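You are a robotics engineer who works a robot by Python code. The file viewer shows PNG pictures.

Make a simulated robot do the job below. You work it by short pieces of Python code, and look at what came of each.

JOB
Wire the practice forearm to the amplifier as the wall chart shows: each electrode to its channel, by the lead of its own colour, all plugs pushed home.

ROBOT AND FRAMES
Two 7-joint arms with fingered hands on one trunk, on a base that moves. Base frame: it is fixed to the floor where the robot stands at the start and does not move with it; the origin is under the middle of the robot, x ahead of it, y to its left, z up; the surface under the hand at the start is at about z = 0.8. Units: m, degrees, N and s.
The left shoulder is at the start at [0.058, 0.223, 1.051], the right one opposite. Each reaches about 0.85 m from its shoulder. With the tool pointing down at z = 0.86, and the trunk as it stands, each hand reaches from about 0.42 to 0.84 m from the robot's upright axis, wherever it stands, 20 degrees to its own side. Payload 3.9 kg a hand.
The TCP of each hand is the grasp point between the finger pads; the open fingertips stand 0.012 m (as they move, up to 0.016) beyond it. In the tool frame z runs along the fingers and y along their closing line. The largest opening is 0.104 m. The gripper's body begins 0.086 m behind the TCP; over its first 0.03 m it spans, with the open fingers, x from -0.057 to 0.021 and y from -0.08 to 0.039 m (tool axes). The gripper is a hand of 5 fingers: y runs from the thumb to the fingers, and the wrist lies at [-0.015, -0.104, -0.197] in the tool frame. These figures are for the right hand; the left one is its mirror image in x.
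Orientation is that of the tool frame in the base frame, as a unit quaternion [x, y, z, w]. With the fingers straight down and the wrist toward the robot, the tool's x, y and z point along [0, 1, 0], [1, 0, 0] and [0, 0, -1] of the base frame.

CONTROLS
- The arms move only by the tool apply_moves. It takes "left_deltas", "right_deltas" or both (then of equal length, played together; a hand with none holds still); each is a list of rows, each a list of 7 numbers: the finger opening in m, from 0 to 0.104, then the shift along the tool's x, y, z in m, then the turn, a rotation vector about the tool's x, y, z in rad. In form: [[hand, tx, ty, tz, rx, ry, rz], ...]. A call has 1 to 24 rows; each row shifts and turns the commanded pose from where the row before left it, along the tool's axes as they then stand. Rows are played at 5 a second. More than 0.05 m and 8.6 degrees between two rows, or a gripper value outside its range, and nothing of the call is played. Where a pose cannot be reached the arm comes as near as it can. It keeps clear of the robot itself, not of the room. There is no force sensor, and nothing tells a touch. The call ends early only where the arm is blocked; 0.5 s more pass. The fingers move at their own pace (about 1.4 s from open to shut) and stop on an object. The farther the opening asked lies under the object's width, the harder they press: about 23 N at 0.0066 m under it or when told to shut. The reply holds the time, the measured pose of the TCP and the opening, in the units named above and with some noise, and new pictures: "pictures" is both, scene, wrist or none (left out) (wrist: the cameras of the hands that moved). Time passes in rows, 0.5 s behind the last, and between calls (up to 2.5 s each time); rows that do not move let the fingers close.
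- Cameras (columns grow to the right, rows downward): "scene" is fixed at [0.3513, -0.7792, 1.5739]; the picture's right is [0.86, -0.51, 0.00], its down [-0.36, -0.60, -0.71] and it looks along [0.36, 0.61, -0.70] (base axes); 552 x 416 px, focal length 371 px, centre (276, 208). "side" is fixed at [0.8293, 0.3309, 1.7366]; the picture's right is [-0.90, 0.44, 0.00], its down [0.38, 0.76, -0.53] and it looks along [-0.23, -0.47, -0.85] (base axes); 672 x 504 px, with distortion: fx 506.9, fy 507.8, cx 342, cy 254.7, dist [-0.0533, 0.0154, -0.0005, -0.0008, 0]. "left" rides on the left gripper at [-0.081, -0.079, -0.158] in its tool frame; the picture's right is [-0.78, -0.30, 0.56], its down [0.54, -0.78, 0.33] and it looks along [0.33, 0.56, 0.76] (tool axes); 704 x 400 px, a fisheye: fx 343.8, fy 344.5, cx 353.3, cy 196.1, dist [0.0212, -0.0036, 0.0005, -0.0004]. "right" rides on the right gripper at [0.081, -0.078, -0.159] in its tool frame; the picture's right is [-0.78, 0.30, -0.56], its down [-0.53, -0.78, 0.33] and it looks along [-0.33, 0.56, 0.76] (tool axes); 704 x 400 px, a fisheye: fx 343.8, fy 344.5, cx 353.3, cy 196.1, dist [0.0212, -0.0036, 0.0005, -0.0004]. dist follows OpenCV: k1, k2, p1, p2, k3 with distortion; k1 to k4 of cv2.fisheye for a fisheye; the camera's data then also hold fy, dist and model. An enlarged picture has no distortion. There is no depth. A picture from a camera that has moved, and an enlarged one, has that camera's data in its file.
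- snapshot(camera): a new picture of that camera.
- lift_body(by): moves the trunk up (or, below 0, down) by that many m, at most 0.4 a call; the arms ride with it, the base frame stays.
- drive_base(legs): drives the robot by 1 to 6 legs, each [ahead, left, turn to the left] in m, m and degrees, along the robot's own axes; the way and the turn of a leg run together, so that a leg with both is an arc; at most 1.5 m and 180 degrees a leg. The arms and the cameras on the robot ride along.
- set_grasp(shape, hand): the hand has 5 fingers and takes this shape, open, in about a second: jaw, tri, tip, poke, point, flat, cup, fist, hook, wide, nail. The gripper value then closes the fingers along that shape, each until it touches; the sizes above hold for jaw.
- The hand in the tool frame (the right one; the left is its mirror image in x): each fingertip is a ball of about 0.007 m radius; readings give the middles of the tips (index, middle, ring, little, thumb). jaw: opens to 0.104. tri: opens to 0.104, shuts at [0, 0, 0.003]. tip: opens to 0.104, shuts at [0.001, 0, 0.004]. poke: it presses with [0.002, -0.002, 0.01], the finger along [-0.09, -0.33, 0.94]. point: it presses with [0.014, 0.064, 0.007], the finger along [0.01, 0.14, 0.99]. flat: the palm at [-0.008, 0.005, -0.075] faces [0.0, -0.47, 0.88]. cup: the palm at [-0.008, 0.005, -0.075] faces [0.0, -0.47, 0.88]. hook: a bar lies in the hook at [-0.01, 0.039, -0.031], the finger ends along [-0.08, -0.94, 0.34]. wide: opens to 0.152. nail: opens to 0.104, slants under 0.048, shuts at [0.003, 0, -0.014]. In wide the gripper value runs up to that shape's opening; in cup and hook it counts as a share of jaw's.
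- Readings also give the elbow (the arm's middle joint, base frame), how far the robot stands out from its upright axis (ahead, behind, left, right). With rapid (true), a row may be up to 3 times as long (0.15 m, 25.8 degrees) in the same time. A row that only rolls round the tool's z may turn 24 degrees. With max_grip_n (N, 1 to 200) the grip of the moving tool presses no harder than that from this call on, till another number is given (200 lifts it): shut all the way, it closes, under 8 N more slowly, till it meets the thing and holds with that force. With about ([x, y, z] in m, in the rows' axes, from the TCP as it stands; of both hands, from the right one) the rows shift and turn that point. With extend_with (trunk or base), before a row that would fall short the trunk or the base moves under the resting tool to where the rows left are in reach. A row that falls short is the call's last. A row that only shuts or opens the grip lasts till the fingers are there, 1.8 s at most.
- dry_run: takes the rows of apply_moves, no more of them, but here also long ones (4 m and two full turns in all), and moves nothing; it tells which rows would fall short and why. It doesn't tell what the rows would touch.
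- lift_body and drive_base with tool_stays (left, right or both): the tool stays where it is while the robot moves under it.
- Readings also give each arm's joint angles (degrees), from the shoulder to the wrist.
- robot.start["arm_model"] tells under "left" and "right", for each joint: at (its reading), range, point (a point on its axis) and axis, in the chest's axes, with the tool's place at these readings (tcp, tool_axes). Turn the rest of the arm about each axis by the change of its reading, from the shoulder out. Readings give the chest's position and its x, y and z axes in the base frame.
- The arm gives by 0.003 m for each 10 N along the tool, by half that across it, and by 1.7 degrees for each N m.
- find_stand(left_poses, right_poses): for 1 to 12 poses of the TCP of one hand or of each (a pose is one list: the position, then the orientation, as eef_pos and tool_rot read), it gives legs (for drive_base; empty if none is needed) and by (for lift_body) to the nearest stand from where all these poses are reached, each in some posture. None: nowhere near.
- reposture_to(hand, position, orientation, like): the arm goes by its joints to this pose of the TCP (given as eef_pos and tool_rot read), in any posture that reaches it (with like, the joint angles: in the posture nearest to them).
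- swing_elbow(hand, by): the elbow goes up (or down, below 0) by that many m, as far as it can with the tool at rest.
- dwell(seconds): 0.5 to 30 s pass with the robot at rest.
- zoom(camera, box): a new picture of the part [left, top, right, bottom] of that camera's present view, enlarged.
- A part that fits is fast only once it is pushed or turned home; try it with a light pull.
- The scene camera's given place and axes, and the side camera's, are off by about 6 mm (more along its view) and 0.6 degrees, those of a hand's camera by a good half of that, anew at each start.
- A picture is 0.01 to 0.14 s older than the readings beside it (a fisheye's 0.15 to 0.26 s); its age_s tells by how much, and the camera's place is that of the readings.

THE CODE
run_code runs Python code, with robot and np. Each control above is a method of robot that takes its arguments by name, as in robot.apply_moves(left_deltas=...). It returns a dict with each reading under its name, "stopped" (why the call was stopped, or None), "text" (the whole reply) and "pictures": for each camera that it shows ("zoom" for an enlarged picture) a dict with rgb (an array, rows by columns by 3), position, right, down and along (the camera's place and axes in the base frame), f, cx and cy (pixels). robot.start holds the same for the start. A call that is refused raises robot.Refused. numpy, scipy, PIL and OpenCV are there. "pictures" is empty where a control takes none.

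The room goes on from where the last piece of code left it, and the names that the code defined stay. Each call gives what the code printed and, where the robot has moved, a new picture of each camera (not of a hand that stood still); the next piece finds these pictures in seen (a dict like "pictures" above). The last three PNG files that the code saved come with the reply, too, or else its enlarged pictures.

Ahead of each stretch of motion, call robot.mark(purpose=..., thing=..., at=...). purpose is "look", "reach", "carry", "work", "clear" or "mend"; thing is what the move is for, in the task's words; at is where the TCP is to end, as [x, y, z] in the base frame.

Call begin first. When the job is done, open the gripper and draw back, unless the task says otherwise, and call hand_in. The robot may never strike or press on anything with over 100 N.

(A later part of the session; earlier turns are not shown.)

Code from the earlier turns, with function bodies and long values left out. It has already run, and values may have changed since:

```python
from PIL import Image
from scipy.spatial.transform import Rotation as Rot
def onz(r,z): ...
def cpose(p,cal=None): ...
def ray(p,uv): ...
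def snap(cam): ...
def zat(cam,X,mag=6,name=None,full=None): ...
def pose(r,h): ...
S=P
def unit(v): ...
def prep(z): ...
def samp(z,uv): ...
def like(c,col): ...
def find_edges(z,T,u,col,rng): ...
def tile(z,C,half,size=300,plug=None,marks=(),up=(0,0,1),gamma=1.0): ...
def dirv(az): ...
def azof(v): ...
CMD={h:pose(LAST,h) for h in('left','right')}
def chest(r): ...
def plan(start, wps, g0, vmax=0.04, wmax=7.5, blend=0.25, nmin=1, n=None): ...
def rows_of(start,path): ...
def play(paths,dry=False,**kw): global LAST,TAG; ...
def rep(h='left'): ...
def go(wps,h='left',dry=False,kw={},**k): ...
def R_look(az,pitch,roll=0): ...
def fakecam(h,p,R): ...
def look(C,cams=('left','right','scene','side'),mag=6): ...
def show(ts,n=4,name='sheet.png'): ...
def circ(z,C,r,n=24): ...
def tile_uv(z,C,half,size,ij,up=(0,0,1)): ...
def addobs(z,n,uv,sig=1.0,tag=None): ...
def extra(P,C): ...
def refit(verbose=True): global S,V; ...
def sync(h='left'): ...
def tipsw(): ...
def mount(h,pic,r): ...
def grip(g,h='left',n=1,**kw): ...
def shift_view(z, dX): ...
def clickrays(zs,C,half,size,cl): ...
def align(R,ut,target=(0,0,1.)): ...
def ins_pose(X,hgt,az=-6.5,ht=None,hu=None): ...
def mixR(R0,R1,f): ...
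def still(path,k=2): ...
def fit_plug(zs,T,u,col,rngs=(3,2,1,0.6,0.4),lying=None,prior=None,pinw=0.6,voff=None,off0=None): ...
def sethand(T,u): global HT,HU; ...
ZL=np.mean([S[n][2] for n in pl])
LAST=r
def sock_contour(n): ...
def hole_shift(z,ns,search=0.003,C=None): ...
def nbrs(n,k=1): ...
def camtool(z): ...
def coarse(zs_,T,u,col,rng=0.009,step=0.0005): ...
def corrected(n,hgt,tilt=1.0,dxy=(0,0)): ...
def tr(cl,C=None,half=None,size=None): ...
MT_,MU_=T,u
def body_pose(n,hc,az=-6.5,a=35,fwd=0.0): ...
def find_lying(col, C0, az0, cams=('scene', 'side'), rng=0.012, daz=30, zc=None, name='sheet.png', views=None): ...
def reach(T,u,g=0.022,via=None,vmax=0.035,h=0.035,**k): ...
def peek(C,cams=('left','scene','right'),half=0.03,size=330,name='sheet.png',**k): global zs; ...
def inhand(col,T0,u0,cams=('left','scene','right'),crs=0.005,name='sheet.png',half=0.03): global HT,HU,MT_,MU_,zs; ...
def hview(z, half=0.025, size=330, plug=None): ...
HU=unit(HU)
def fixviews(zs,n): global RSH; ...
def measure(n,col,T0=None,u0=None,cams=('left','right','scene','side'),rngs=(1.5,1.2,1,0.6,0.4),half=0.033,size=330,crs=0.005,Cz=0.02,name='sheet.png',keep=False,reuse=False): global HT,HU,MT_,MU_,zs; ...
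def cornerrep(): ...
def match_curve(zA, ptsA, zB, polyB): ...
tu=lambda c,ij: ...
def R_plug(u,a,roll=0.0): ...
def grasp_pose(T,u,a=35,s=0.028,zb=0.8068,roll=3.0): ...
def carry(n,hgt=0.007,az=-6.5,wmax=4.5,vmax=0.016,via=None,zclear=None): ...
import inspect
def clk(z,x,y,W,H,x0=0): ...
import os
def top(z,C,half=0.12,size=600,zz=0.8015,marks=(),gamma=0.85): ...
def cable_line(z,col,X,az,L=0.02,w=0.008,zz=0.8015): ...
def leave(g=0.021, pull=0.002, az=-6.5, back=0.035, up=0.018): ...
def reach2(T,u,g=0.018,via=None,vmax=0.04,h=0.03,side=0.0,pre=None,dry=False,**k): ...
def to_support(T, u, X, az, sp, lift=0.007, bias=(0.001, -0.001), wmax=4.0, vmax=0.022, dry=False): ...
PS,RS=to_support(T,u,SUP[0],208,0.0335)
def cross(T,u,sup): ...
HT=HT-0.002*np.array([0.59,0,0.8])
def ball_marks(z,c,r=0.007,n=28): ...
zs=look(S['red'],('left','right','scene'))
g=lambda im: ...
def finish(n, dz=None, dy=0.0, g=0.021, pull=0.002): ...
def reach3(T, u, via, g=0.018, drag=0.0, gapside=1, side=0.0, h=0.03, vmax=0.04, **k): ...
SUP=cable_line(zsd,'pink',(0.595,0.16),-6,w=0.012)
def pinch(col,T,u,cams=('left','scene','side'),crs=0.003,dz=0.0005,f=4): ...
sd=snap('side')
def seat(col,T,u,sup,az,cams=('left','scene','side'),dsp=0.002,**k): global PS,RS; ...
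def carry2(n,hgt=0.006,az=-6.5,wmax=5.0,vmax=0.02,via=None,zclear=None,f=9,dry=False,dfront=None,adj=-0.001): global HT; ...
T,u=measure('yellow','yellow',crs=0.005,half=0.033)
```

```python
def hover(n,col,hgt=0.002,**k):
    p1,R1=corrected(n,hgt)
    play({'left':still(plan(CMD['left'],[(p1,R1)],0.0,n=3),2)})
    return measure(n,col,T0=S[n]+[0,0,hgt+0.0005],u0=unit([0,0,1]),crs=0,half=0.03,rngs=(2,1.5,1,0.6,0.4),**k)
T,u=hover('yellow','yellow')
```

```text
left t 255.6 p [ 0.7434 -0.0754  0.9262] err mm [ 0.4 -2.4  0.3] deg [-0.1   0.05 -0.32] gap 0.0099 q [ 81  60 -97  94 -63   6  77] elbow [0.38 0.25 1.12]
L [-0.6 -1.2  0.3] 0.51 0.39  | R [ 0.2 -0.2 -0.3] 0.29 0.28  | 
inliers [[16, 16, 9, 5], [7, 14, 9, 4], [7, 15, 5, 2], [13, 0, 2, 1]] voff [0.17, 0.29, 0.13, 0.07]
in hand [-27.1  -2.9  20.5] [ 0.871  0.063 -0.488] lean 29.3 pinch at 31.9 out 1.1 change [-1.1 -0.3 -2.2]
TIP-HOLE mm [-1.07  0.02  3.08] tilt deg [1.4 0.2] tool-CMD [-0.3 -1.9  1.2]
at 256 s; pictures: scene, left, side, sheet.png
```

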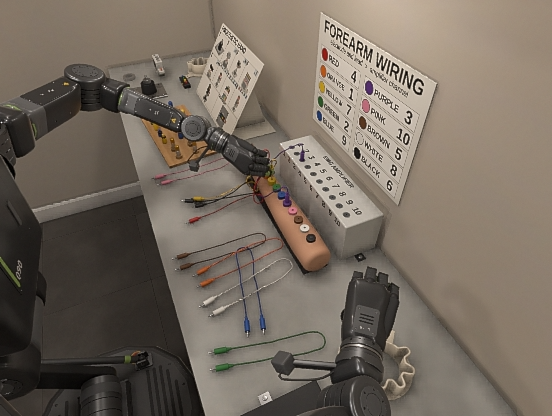

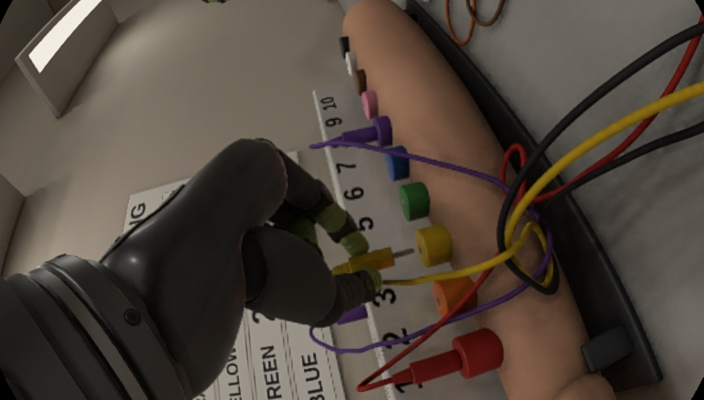

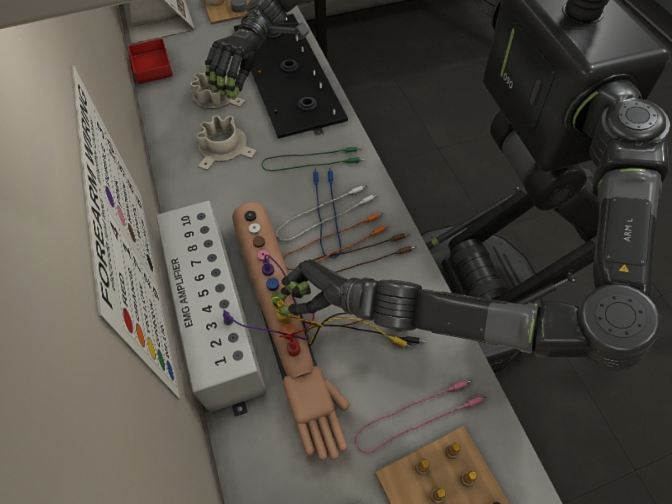

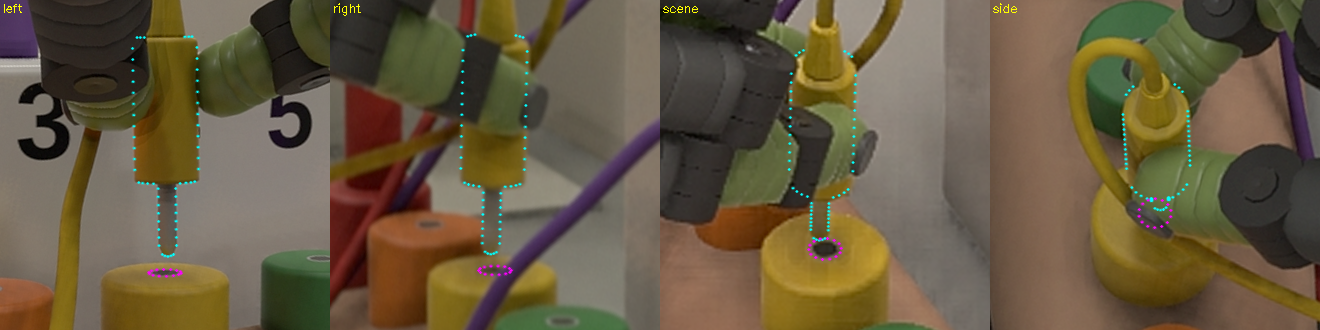

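```python
def where(n): return ('channel %d'%n) if not isinstance(n,str) else 'the %s electrode'%n
def enter(n,col,ky=1.0,**k):
    p1,R1=corrected(n,0.0,tilt=0.6); h0=max(0.0,(MT_-S[n])[2])
    robot.mark(purpose='work',thing='%s plug into %s'%(col,where(n)),at=list(map(float,p1-[0,0,0.014])))
    play({'left':[(p1+[0,y*ky,-d],R1,0.0) for y,d in ((0,-min(h0*0.6,0.003)),(0,-0.0005),(0,0.0015),(0.0003,0.004),(0.0008,0.0065),(0.0012,0.009),(0.0012,0.009))]})
    print(LAST['left_fingertips'][0],LAST['left_fingertips'][4])
    T,u=measure(n,col,T0=S[n]+[0,0,-0.005],u0=unit([0,0,1]),crs=0,half=0.03,rngs=(3,2,1,0.6,0.4),name='in.png',**k)
    d=T-S[n]; return np.hypot(*d[:2])<0.001 and -0.009<d[2]<-0.003 and np.hypot(*u[:2])<0.06 and (pose(LAST,'left')[0]-CMD['left'][0])[2]<0.0048
def home(n,col,ky=1.0,D=0.0135,f=18,**k):
    p0,R0=CMD['left']
    play({'left':[(p0+[0,y*ky,-d*D/0.013],R0,0.0) for y,d in ((0,0.0005),(0.0004,0.003),(0.0009,0.006),(0.0015,0.009),(0.0021,0.0115),(0.0024,0.013),(0.0024,0.013))]},max_grip_n=f)
    print(LAST['left_fingertips'][0],LAST['left_fingertips'][4])
    T,u=measure(n,col,T0=S[n]+[0,0,-0.013],u0=unit([0,0,1]),crs=0,half=0.03,rngs=(3,2,1,0.6,0.4),keep=True,**k)
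    im=np.array(Image.open('sheet.png')); t=np.hstack([tile(z,S[n]+[0,0,0.003],0.014,330,gamma=0.7) for z in zs.values()])
    Image.fromarray(np.vstack([im,t])).save('sheet.png')
    return T,u
if enter('yellow','yellow'): T,u=home('yellow','yellow'); os.remove('in.png')
```

```text
left t 257.5 p [ 0.7434 -0.0747  0.9157] err mm [-0.2 -2.9  1.9] deg [-0.01 -0.02 -0.28] gap 0.008 q [ 77  59 -93  93 -62   6  73] elbow [0.38 0.25 1.11]
[-0.0018, 0.0105, 0.004] [0.0005, -0.0096, 0.0025]
L [-1.3 -1.1 -3.7] 0.32 0.32 NO | R [-0.  -0.  -0.2] 0.23 0.23  | 
inliers [[11, 15, 8, 0], [11, 12, 13, 3], [14, 15, 4, 0], [18, 0, 6, 2]] voff [0.2, 0.39, 0.06, 0.06]
in hand [-23.3  -1.8  18. ] [ 0.92   0.065 -0.387] lean 22.8 pinch at 27.0 out 3.9 change [ 3.9  1.1 -2.5]
TIP-HOLE mm [-0.53  0.21 -5.02] tilt deg [ 6.9 -1. ] tool-CMD [-0.5 -2.2  0.6]
at 258 s; pictures: scene, left, side, in.png
```

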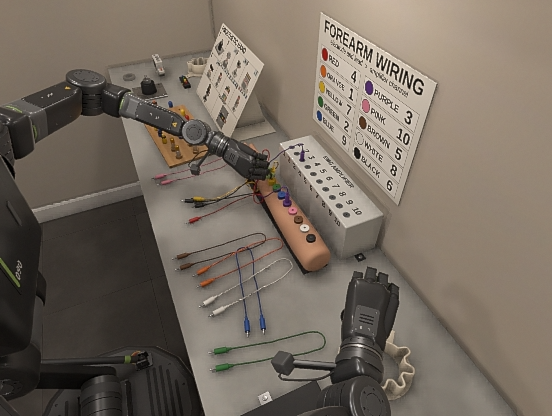

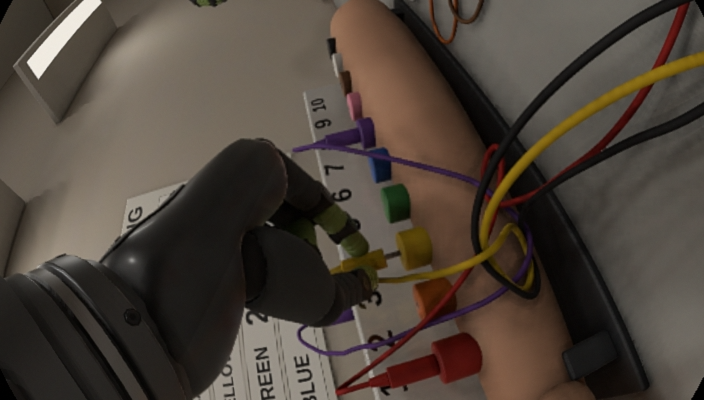

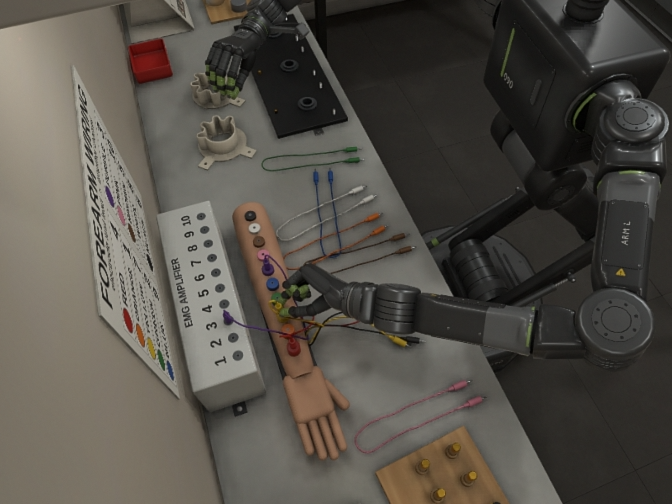

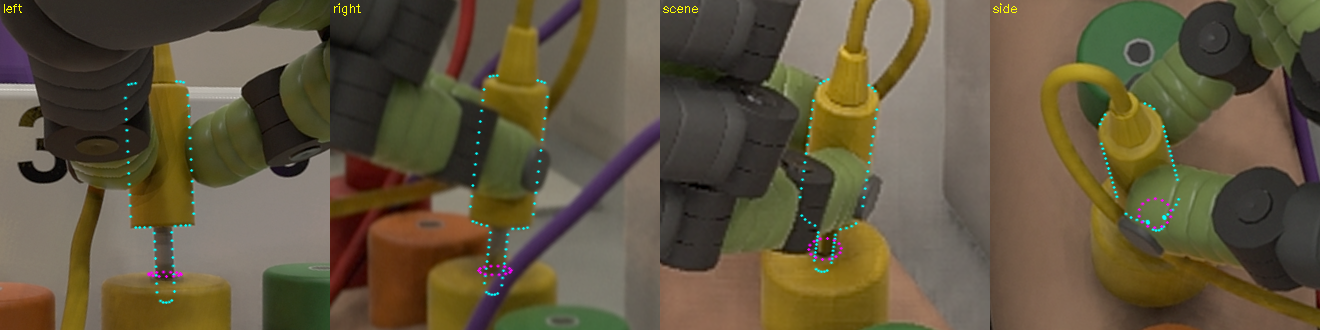

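```python
def regrip(n,col,g=0.018,s_des=0.033,out_des=-0.0005,f=18):
    p0,R0=CMD['left']; pm,_=pose(LAST,'left'); pc,Rc=camtool(zs['left']); pc=(pc+pm)/2
    c=pc+R0@np.array([0,0,0.004]); u=MU_; nn=unit(np.cross(u,R0[:,1])); nn*=np.sign(nn@R0[:,2])
    tgt=MT_+u*s_des-nn*out_des; d=tgt-c; ld=max(0,pm[2]-p0[2]-0.0006)
    y=unit(np.r_[R0[:2,1],0]); dy=(d@y); d=d-y*dy*0.7
    pu=p0+[0,-0.3*ld,ld]; pg=pu+d; print('shift',(d*1000).round(1),'unload %.1f'%(ld*1000))
    robot.mark(purpose='mend',thing='%s plug in %s: grip it higher'%(col,where(n)),at=list(map(float,pg)))
    play({'left':[(pu,R0,0.0)]*(ld>0.002)+[(pu,R0,g),(pu+d*0.6,R0,g),(pg,R0,g),(pg,R0,g),(pg,R0,0.0)]},max_grip_n=f)
    print(LAST['left_fingertips'][0],LAST['left_fingertips'][4])
    return measure(n,col,T0=MT_,u0=MU_,crs=0,half=0.03,rngs=(2,1.5,1,0.6,0.4))
T,u=regrip('yellow','yellow')
```

```text
shift [ 4.8 -0.5  4.8] unload 1.3
Traceback (most recent call last):
  File "code127", line 11, in <module>
    T,u=regrip('yellow','yellow')
        ~~~~~~^^^^^^^^^^^^^^^^^^^
  File "code127", line 8, in regrip
    play({'left':[(pu,R0,0.0)]*(ld>0.002)+[(pu,R0,g),(pu+d*0.6,R0,g),(pg,R0,g),(pg,R0,g),(pg,R0,0.0)]},max_grip_n=f)
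                 ~~~~~~~~~~~~~^^~~~~~~~~~
TypeError: can't multiply sequence by non-int of type 'numpy.bool'
at 258 s; pictures: none, as the robot has not moved
```

```python
exec(inspect.getsource(regrip).replace('*(ld>0.002)','*int(ld>0.002)'))
T,u=regrip('yellow','yellow')
```

```text
shift [ 4.8 -0.5  4.8] unload 1.3
left t 259.9 p [ 0.749  -0.0737  0.9205] err mm [ 0.6 -0.9  0.6] deg [-0.06 -0.01 -0.18] gap 0.0062 q [ 78  59 -93  93 -62   7  73] elbow [0.38 0.25 1.11]
[-0.0018, 0.0105, 0.004] [-0.0009, -0.0113, 0.0026]
L [-0.5 -0.9 -0.1] 0.31 0.28  | R [-0.9  0.5  0. ] 0.24 0.23  | 
inliers [[18, 12, 11, 0], [8, 6, 8, 1], [2, 9, 0, 0], [8, 0, 3, 1]] voff [0.07, 0.17, 0.01, 0.02]
in hand [-30.5  -0.7  17.7] [ 0.901  0.035 -0.432] lean 25.6 pinch at 33.4 out -0.8 change [-7.2  1.1 -0.3]
TIP-HOLE mm [-0.42  0.33 -4.35] tilt deg [4.5 1.1] tool-CMD [-1.2 -0.2  1.1]
at 260 s; pictures: scene, left, side, sheet.png
```

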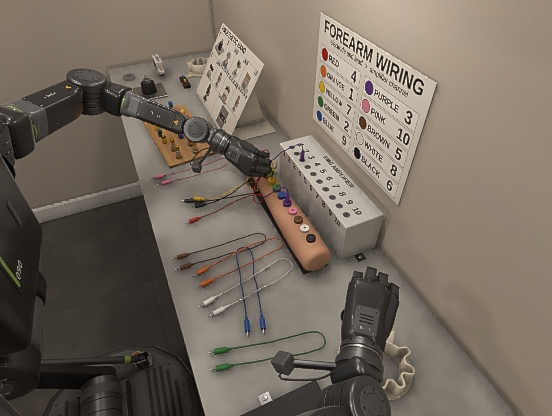

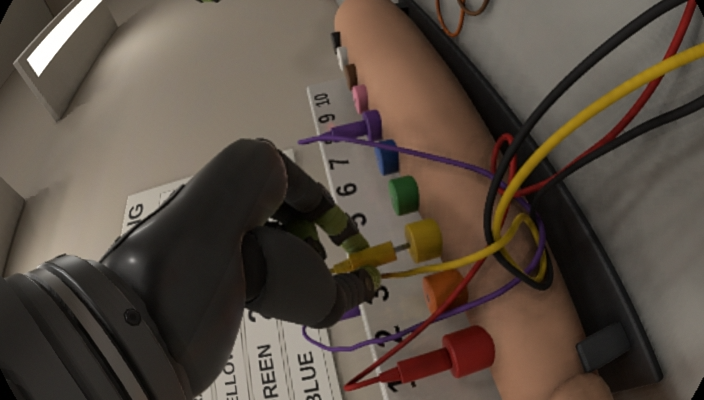

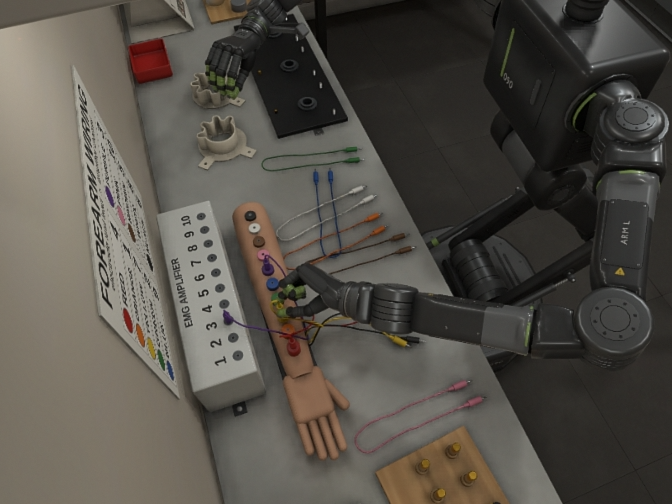

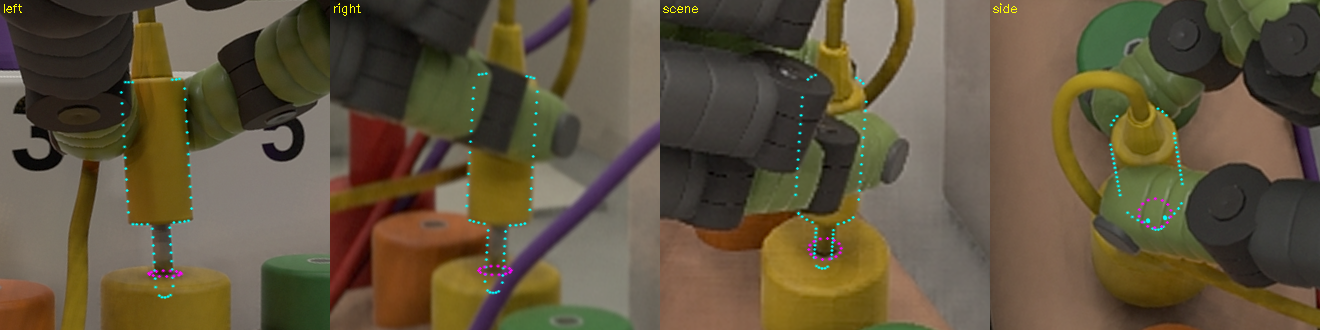

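```python
def home(n,col,ky=0.45,defl=0.0062,f=18,**k):
    p0,R0=CMD['left']; pm,_=pose(LAST,'left'); ld=max(0,pm[2]-p0[2]-0.0006); rem=0.014+(MT_-S[n])[2]
    dxy=np.r_[-MU_[:2]*0.029,0]; D=rem+defl-ld+0.0008; Y=ky*(defl-ld)+0.0005; N=max(3,int(np.ceil(D/0.003)))
    robot.mark(purpose='work',thing='%s plug: push home in %s'%(col,where(n)),at=list(map(float,pm-[0,0,rem])))
    rows=[(p0+dxy*min(1,(i+1)/2)+[0,Y*(i/N),-D*max(i,0.15)/N],R0,0.0) for i in range(N+1)]
    play({'left':still(rows,1)},max_grip_n=f)
    print('D %.1f'%(D*1000),LAST['left_fingertips'][0],LAST['left_fingertips'][4])
    T,u=measure(n,col,T0=S[n]+[0,0,-0.013],u0=unit([0,0,1]),crs=0,half=0.03,rngs=(3,2,1,0.6,0.4),keep=True,**k)
    im=np.array(Image.open('sheet.png')); t=np.hstack([tile(z,S[n]+[0,0,0.003],0.014,330,gamma=0.7) for z in zs.values()])
    Image.fromarray(np.vstack([im,t])).save('sheet.png')
    return T,u
T,u=home('yellow','yellow')
```

```text
left t 261.7 p [ 0.7463 -0.0737  0.9105] err mm [ 0.2 -3.6  7.3] deg [-0.44 -0.4  -0.24] gap 0.0057 q [ 72  59 -88  92 -60   7  69] elbow [0.38 0.25 1.1 ]
D 16.6 [-0.0018, 0.0105, 0.004] [0.0001, -0.01, 0.0017]
L [ 1.2  2.3 -1.5] 0.36 0.34  | R [ 0.7 -0.4 -0.3] 0.23 0.23  | 
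inliers [[18, 1, 11, 0], [6, 13, 0, 1], [1, 0, 5, 0], [10, 5, 0, 2]] voff [0.07, 0.22, 0.03, 0.06]
in hand [-29.5  -2.3  17. ] [ 0.9    0.094 -0.426] lean 25.3 pinch at 32.3 out -0.9 change [ 1.  -1.6 -0.7]
TIP-HOLE mm [ -2.9   -0.99 -14.18] tilt deg [ 3.8 -1.9] tool-CMD [-1.8 -5.7  6.8]
at 262 s; pictures: scene, left, side, sheet.png
```

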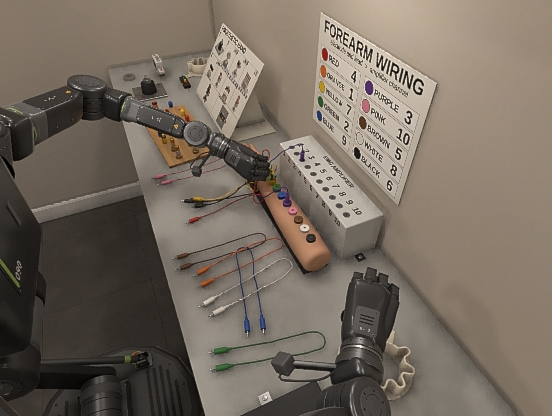

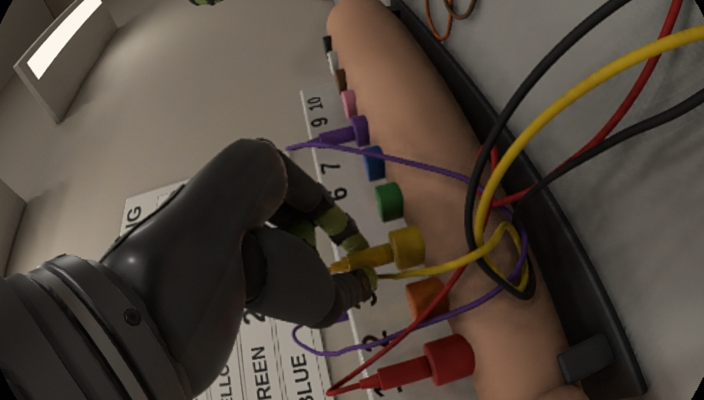

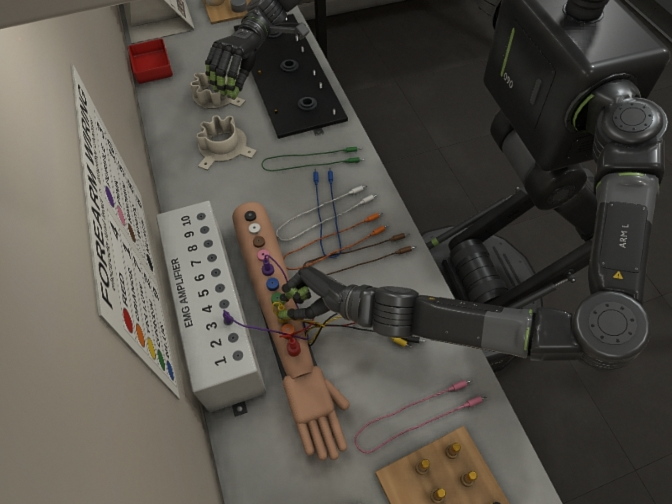

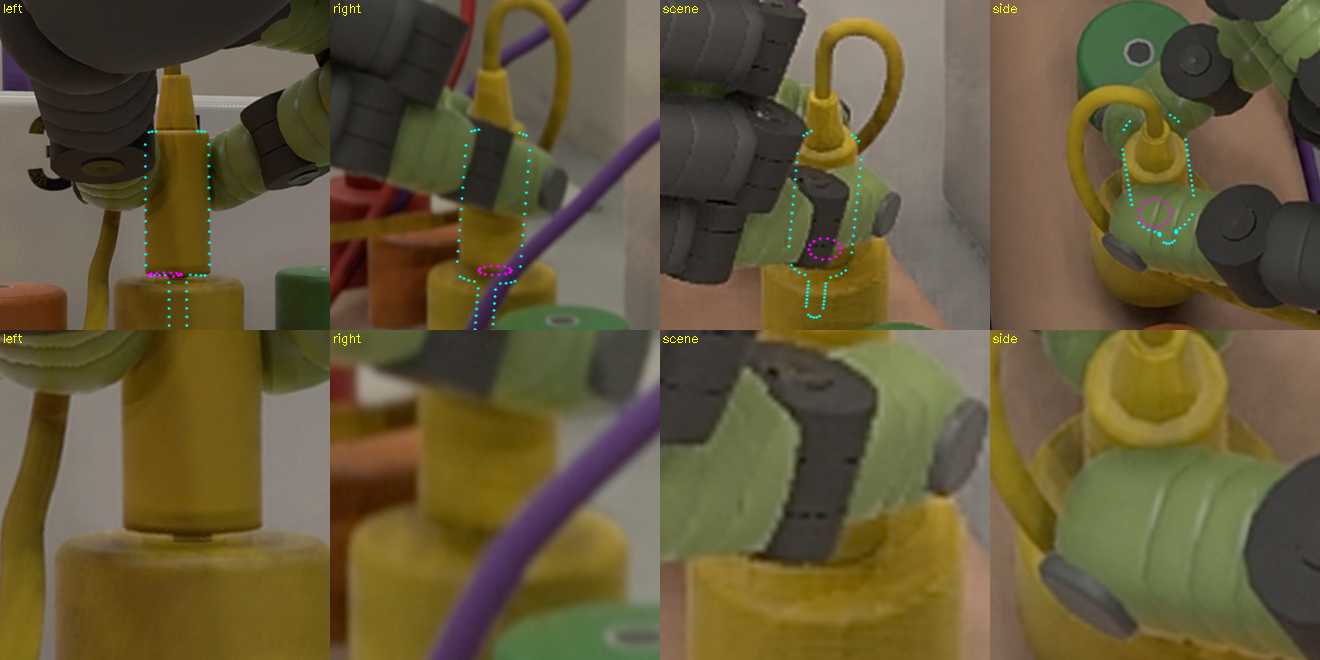

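```python
def more(n,d=0.003,dy=0.001,dx=0.0,cams=('left','right','scene')):
    p0,R0=CMD['left']
    play({'left':[(p0+np.array([dx,dy,-d])*k,R0,0.0) for k in (0.5,1,1)]}); print(LAST['left_fingertips'][0],LAST['left_fingertips'][4])
    seatview(n,cams)
def seatview(n,cams=('left','right','scene')):
    global zs
    zs=look(S[n],cams); show([tile(z,S[n]+[0,0,0.003],0.014,330,gamma=0.7) for z in zs.values()])
more('yellow')
```

```text
left t 262.4 p [ 0.7458 -0.0736  0.9093] err mm [-0.3 -4.5  9.1] deg [-0.35 -0.4  -0.18] gap 0.0057 q [ 71  58 -86  92 -60   8  68] elbow [0.38 0.25 1.09]
[-0.0004, 0.0106, 0.0042] [0.0018, -0.0088, 0.0025]
at 262 s; pictures: scene, side, sheet.png
```

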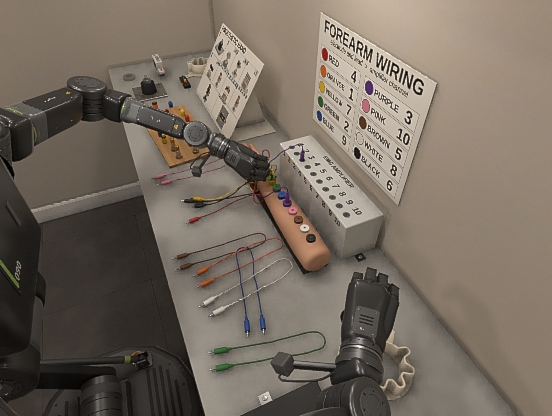

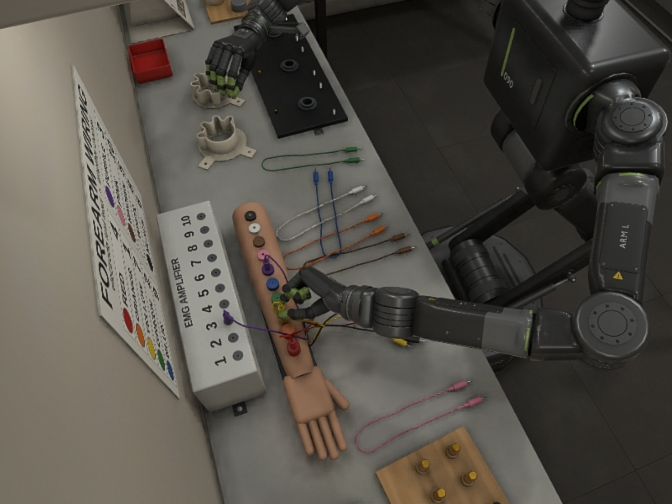

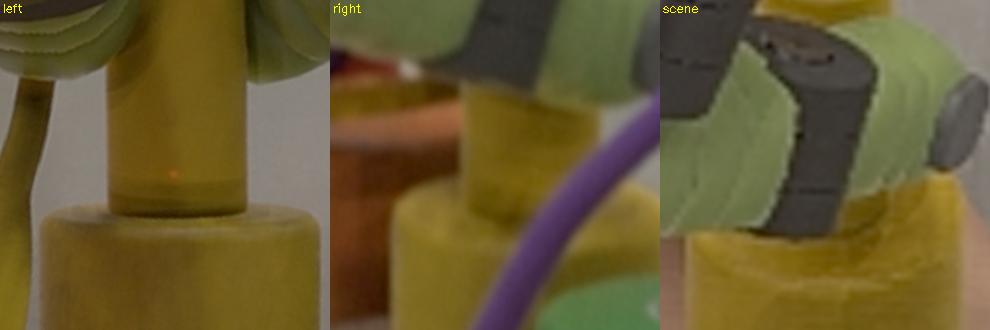

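```python
ts=[]
for n in ('red','yellow','purple'):
    z=zat('left',S[n],6); ts.append(tile(z,S[n]+[0,0,0.003],0.014,400,gamma=0.6))
for n in ('red',3):
    z=zat('right',S[n],6); ts.append(tile(z,S[n]+[0,0,0.003],0.016,400,gamma=0.6))
z=zat('scene',S['red'],6); ts.append(tile(z,S['red']+[0,0,0.003],0.016,400,gamma=0.6))
show(ts,3); print(cpose(snap('left'))[0])
```

```text
[0.5754 0.0294 0.9098]
at 262 s; pictures: sheet.png
```

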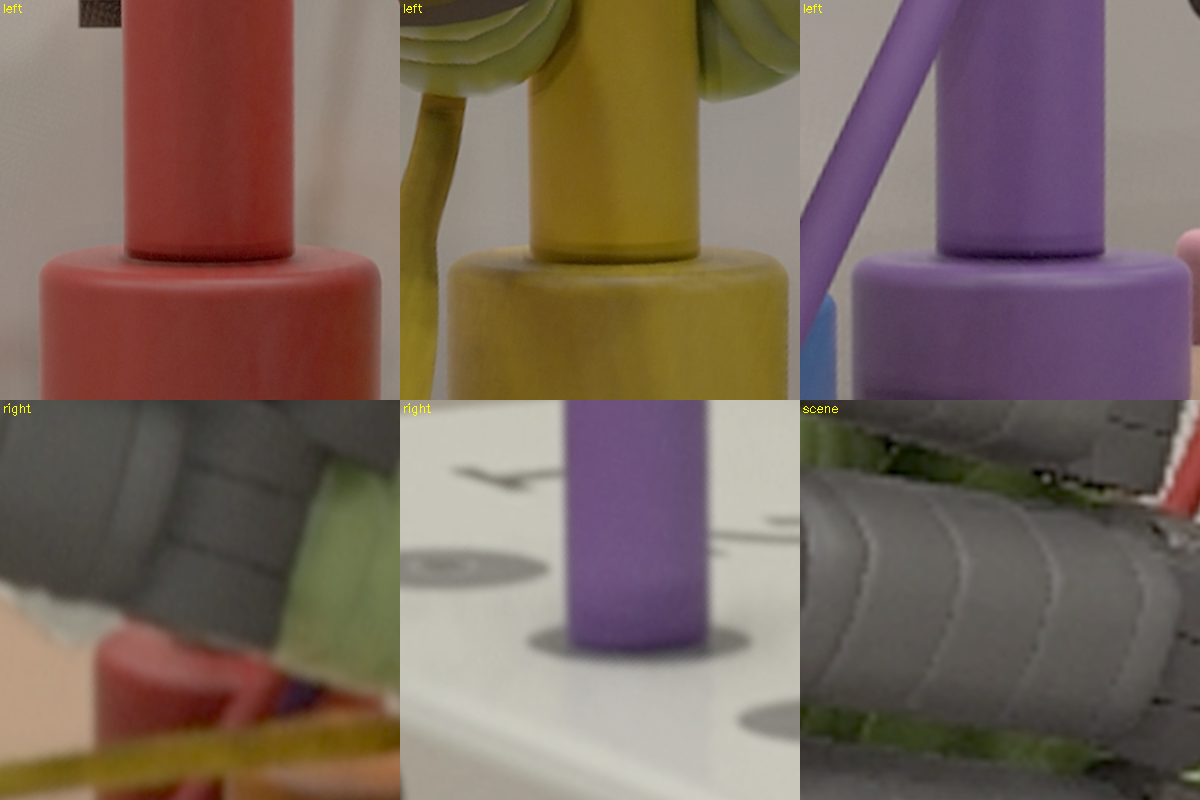

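```python
z1=zat('scene',np.array([0.585,-0.215,0.80]),6); z2=zat('scene',np.array([0.56,-0.31,0.80]),6); z3=zat('side',np.array([0.585,-0.215,0.80]),6); z4=zat('side',np.array([0.56,-0.31,0.80]),6)
show([top(z1,(0.60,-0.215),0.075,520),top(z2,(0.555,-0.31),0.075,520),top(z3,(0.60,-0.215),0.075,520),top(z4,(0.555,-0.31),0.075,520)],2)
```

```text
at 262 s; pictures: sheet.png
```

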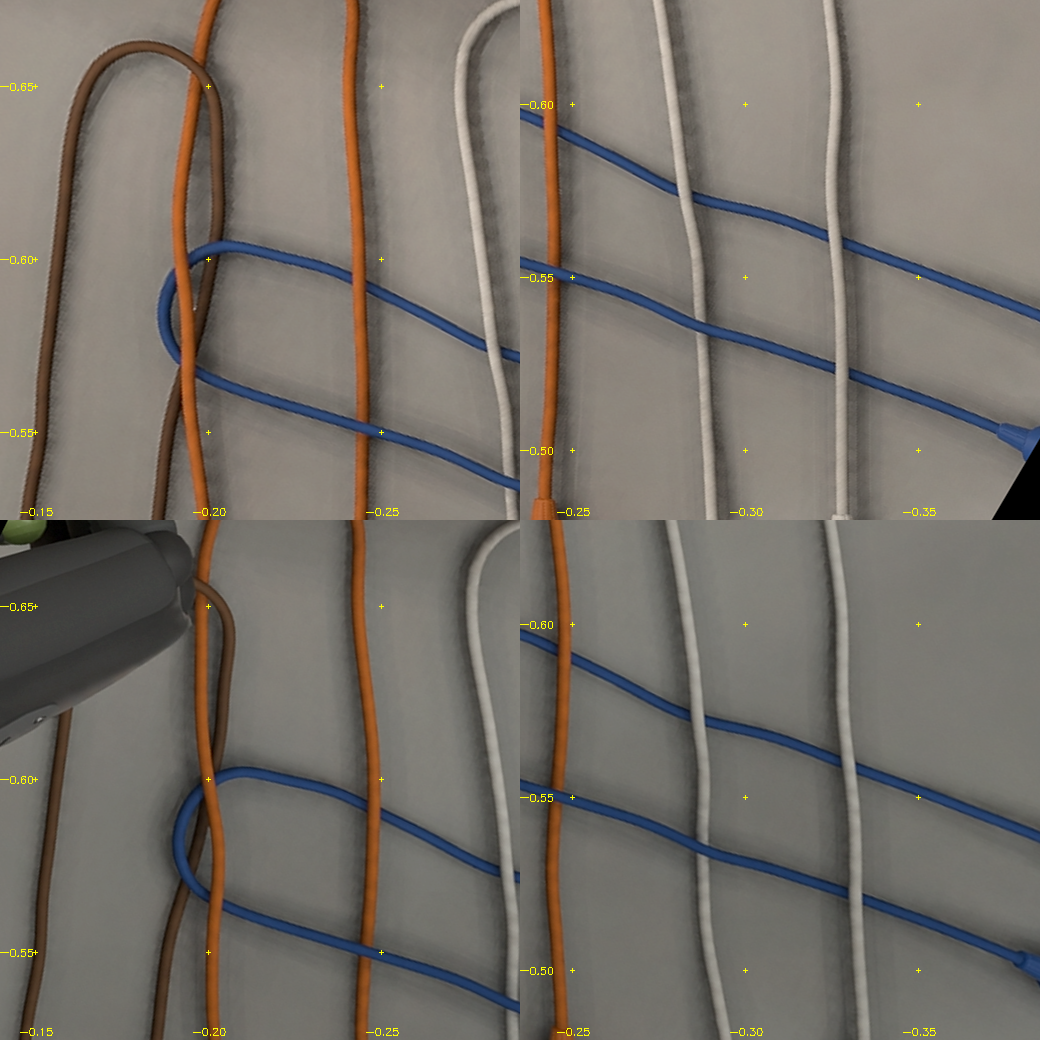

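```python
def locate(col,T,az,cams=('scene','side'),rng=0.006,daz=12,name='tmp.png'):
    T=np.r_[T[:2],ZL]; T,u=find_lying(col,T-dirv(az)*0.027,az,cams=cams,rng=rng,daz=daz,name=name); return T,u
def sup(col,X,az,cam='scene',w=0.008): return cable_line(zat(cam,np.array([X[0],X[1],0.8015]),6 if cam!='left' else 3.2),col,X,az,w=w,L=0.015)
def stack(*names):
    ims=[np.array(Image.open(n)) for n in names]; W=max(i.shape[1] for i in ims)
    out=np.vstack([np.pad(i,((0,0),(0,W-i.shape[1]),(0,0))) for i in ims])
    for n in names: os.remove(n)
    Image.fromarray(out).save('sheet.png')
T,u=locate('orange',S['orB'],184); SUP=sup('orange',(0.52,-0.2435),0); sup('orange',(0.52,-0.2435),0,'side')
def goto_plug(col,T,u,w0,thing,drag=0.0,gapside=1,side=0.0,a=32,s=0.031,g=0.018,mids=None):
    pg,Rg=grasp_pose(T,u,a=a,s=s); R0=CMD['left'][1]
    robot.mark(purpose='reach',thing=thing,at=list(map(float,pg)))
    if mids is None:
        m=w0[0]+(pg-w0[0])*0.5; m[2]=max(0.935,w0[0][2]-0.01); mids=[(m,0.5)]
    return reach3(T,u,[w0]+[(np.asarray(m,float),mixR(R0,Rg,k),g) for m,k in mids],drag=drag,gapside=gapside,side=side,a=a,s=s,g=g)
w0=finish('yellow',dy=0.003)
T,u=goto_plug('orange',T,u,w0,'orange lead, first plug')
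T,u=pinch('orange',T,u,cams=('left','scene')); print(T,azof(-u)); stack('tmp.png','sheet.png')
```

```text
lying orange tip [ 0.4406 -0.2107  0.8052] az 187.3 score 1.83 [[24, 6, 6, 3], [24, 3, 10, 5]] [0.1, 0.1]
cable orange scene [ 0.52   -0.2438  0.8015] az -2 score 0.84
cable orange side [ 0.52   -0.2449  0.8015] az 3 score 0.77
left t 264.1 p [ 0.7454 -0.0738  0.9092] err mm [-0.7 -1.7  0.5] deg [-0.05  0.15 -0.18] gap 0.0221 q [ 75  59 -91  92 -61   7  71] elbow [0.38 0.25 1.1 ]
left t 268.8 p [ 0.4739 -0.2094  0.8125] err mm [-0.1 -1.8  3.1] deg [-0.1   0.12 -0.05] gap 0.0167 q [  95   31 -128   91  -28   39  133] elbow [0.47 0.12 1.16]
20 tips z [0.8089 0.8115] mid - plug [ 0.2 -1.6  4.9]
left t 270.1 p [ 0.4751 -0.2102  0.8111] err mm [ 1.1 -2.6  2.2] deg [-0.09  0.01 -0.05] gap 0.0144 q [  95   31 -128   91  -28   39  132] elbow [0.47 0.12 1.16]
[-0.0016, 0.0112, 0.0032] [0.0001, -0.011, 0.0028] z [0.8087 0.8092]
[[16, 8, 11, 4], [17, 10, 5, 4]] voff [1.3, 0.0]
in hand [-24.3  -2.3  22.7] [ 0.834  0.062 -0.548] lean 33.3 pinch at 30.6 off [ 1.9 -0.5  2.9] tips apart 22.3
[ 0.442  -0.2117  0.8047] 183.68358875792126
at 270 s; pictures: scene, left, side, sheet.png
```

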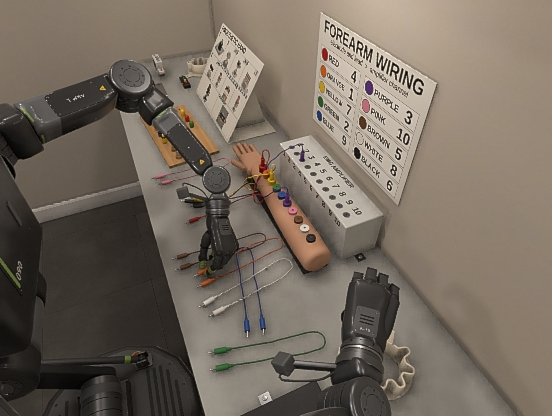

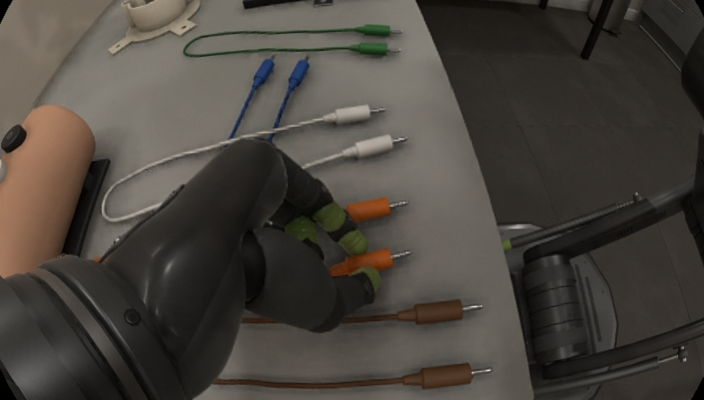

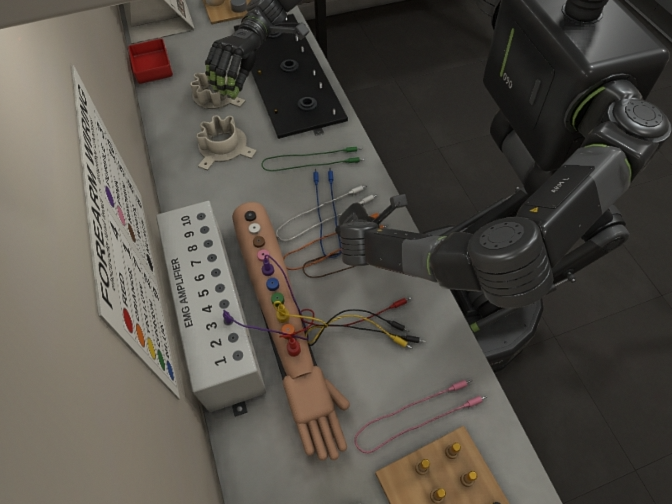

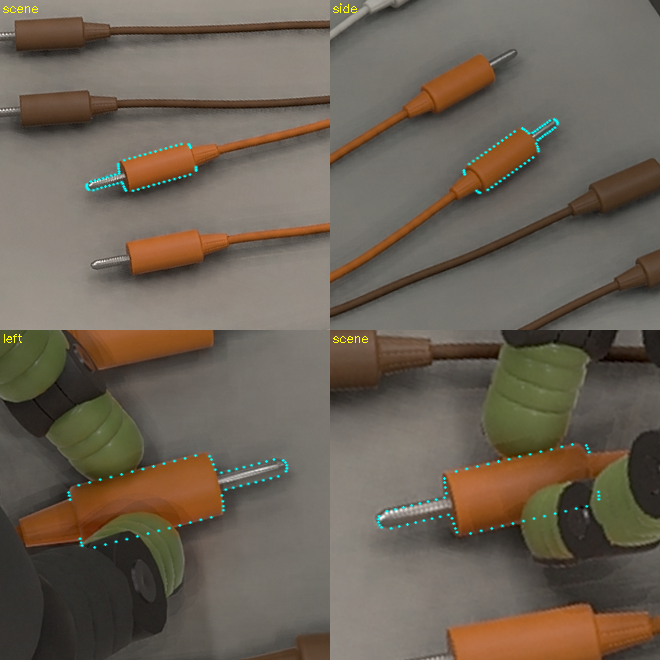

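```python
def seat(col,T,u,sup,az,cams=('left','scene'),dsp=0.002,lift=0.007,f=1.0,**k):
    global PS,RS
    sp=min(0.034,(tipsw().mean(0)-T)@u+dsp)
    robot.mark(purpose='carry',thing='%s plug onto a cable, to seat the pinch'%col,at=list(map(float,sup[0]+[0,0,0.01])))
    p0,R0=CMD['left']; pm,_=pose(LAST,'left'); D=Rot.from_rotvec([0,0,np.radians((az-azof(-u)+180)%360-180)]).as_matrix(); b=k.get('bias',(0.0005,-0.001))
    PS=np.asarray(sup[0])+D@(pm-(T+u*sp))-[b[0],b[1],0]; PS[2]=p0[2]; RS=D@R0; up=np.array([0,0,lift+0.002]); lo=np.array([0,0,0.008])
    path=[(p0+lo*0.6,R0,0.0)]+plan((p0+lo*0.6,R0),[(p0+(PS-p0)*0.12+up,mixR(R0,RS,0.12)),(p0+(PS-p0)*0.9+up,mixR(R0,RS,0.9)),(PS+lo,RS)],0.0,vmax=k.get('vmax',0.022),wmax=k.get('wmax',4.5))
    t=robot.dry_run(left_deltas=rows_of(CMD['left'],[path[len(path)//2],path[-1],(PS,RS,0.0)]))['text']
    if not t.startswith('every row'): print(t); raise RuntimeError('reach')
    play({'left':path})
    robot.mark(purpose='work',thing='%s plug: seat the pinch round its middle'%col,at=list(map(float,PS)))
    play({'left':[(PS+[0,0,dz],RS,0.0) for dz in (0.006,0.0035,0.0015,-0.0005,-0.0012)]},max_grip_n=f)
    print(LAST['left_fingertips'][0],LAST['left_fingertips'][4],'z',tipsw()[:,2].round(4))
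    p,R=pose(LAST,'left'); u=unit(R@HU+[0,0,0.08]); C=p+R@(HT+HU*0.031)+[0,0,0.0025]
    T,u=inhand(col,C-u*0.031,u,cams=cams,crs=0.003); cross(T,u,sup); return T,u
SUP=(np.array([0.521,-0.2444,0.8015]),0.0)
T,u=seat('orange',T,u,SUP,213,lift=0.014)
```

```text
left t 272.6 p [ 0.5218 -0.246   0.8194] err mm [ 0.8 -2.1  2.5] deg [ 0.23 -0.04 -0.19] gap 0.011 q [ 100   30 -134   96  -22   13  151] elbow [0.47 0.12 1.18]
left t 274.0 p [ 0.5229 -0.2453  0.8124] err mm [ 1.9 -1.4  4.7] deg [-0.26 -0.32 -0.03] gap 0.0092 q [  99   30 -134   96  -22   13  150] elbow [0.47 0.11 1.18]
[-0.0016, 0.0111, 0.0041] [-0.0005, -0.0134, 0.0023] z [0.8093 0.8113]
[[17, 14, 11, 0], [18, 2, 9, 3]] voff [0.4, 0.0]
in hand [-26.6  -0.9  22.5] [ 0.843 -0.011 -0.537] lean 32.5 pinch at 32.0 off [ 1.4 -0.1  2.1] tips apart 24.6
crossing at s=34.6, height there 6.4, pitch 1.0
at 274 s; pictures: scene, left, side, sheet.png
```

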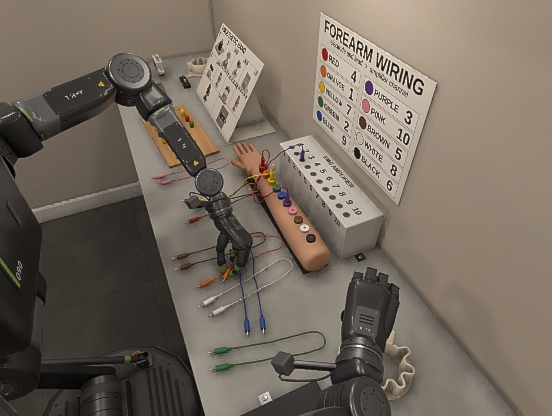

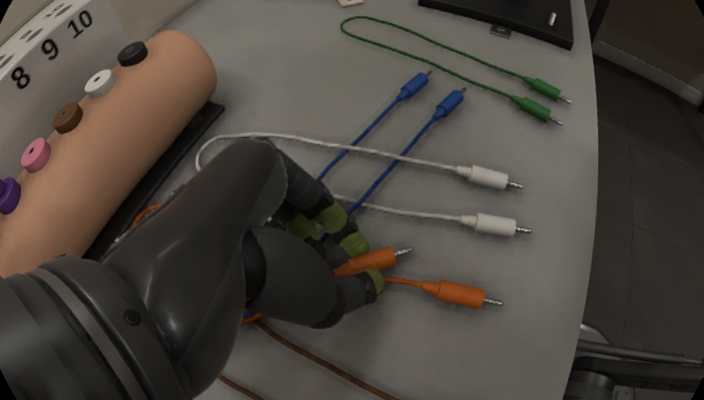

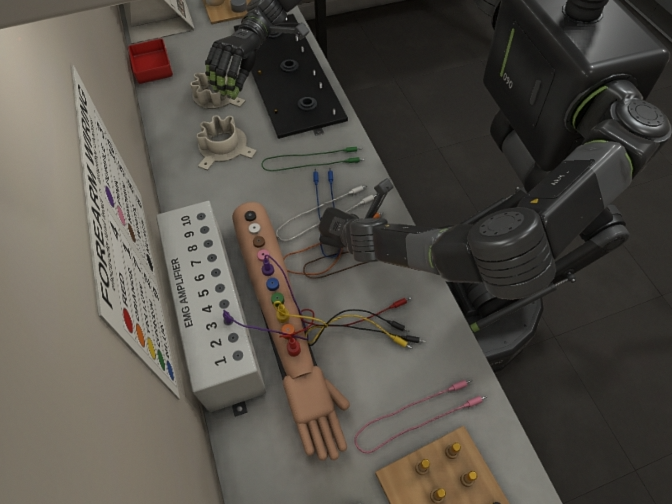

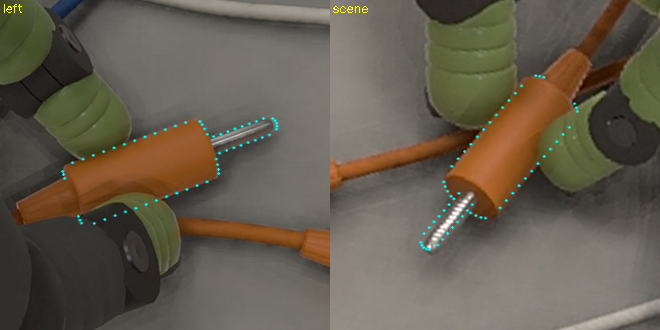

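```python
peek(S['orange']+[-0.01,0,0.015],cams=('scene','side','right'),half=0.07,size=440)
```

```text
at 274 s; pictures: sheet.png
```

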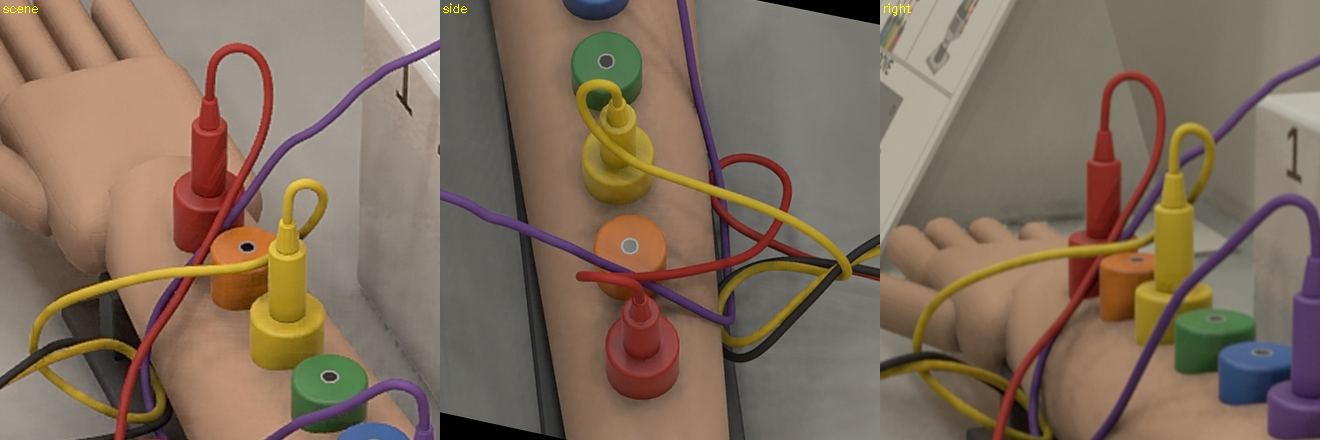

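```python
carry2('orange',adj=-0.0005)
T,u=measure('orange','orange',crs=0.004,half=0.033)
```

```text
left t 281.6 p [ 0.7186 -0.061   0.8878] err mm [-28.6 -19.1 -42.9] deg [-2.89 11.37  3.75] gap 0.0066 q [  93   59 -113   96  -79    9  107] elbow [0.39 0.25 1.15]
30 [-0.0016, 0.0111, 0.0041] [0.0001, -0.011, 0.0023]
L [-0.1 -0.8  0.6] 0.62 0.47  | R [-2.3  0.5 -2.1] 0.32 0.27 NO | 
inliers [[11, 16, 11, 5], [2, 8, 3, 0], [3, 5, 0, 5], [19, 2, 6, 0]] voff [0.2, 0.01, 0.02, 0.05]
in hand [-24.7  -0.1  25.6] [ 0.842  0.021 -0.539] lean 32.7 pinch at 32.5 out 4.8 change [2.2 0.8 3.5]
TIP-HOLE mm [-33.2  -19.52 -37.71] tilt deg [10.9  1.4] tool-CMD [-30.3 -16.8 -42.7]
at 282 s; pictures: scene, left, side, sheet.png
```

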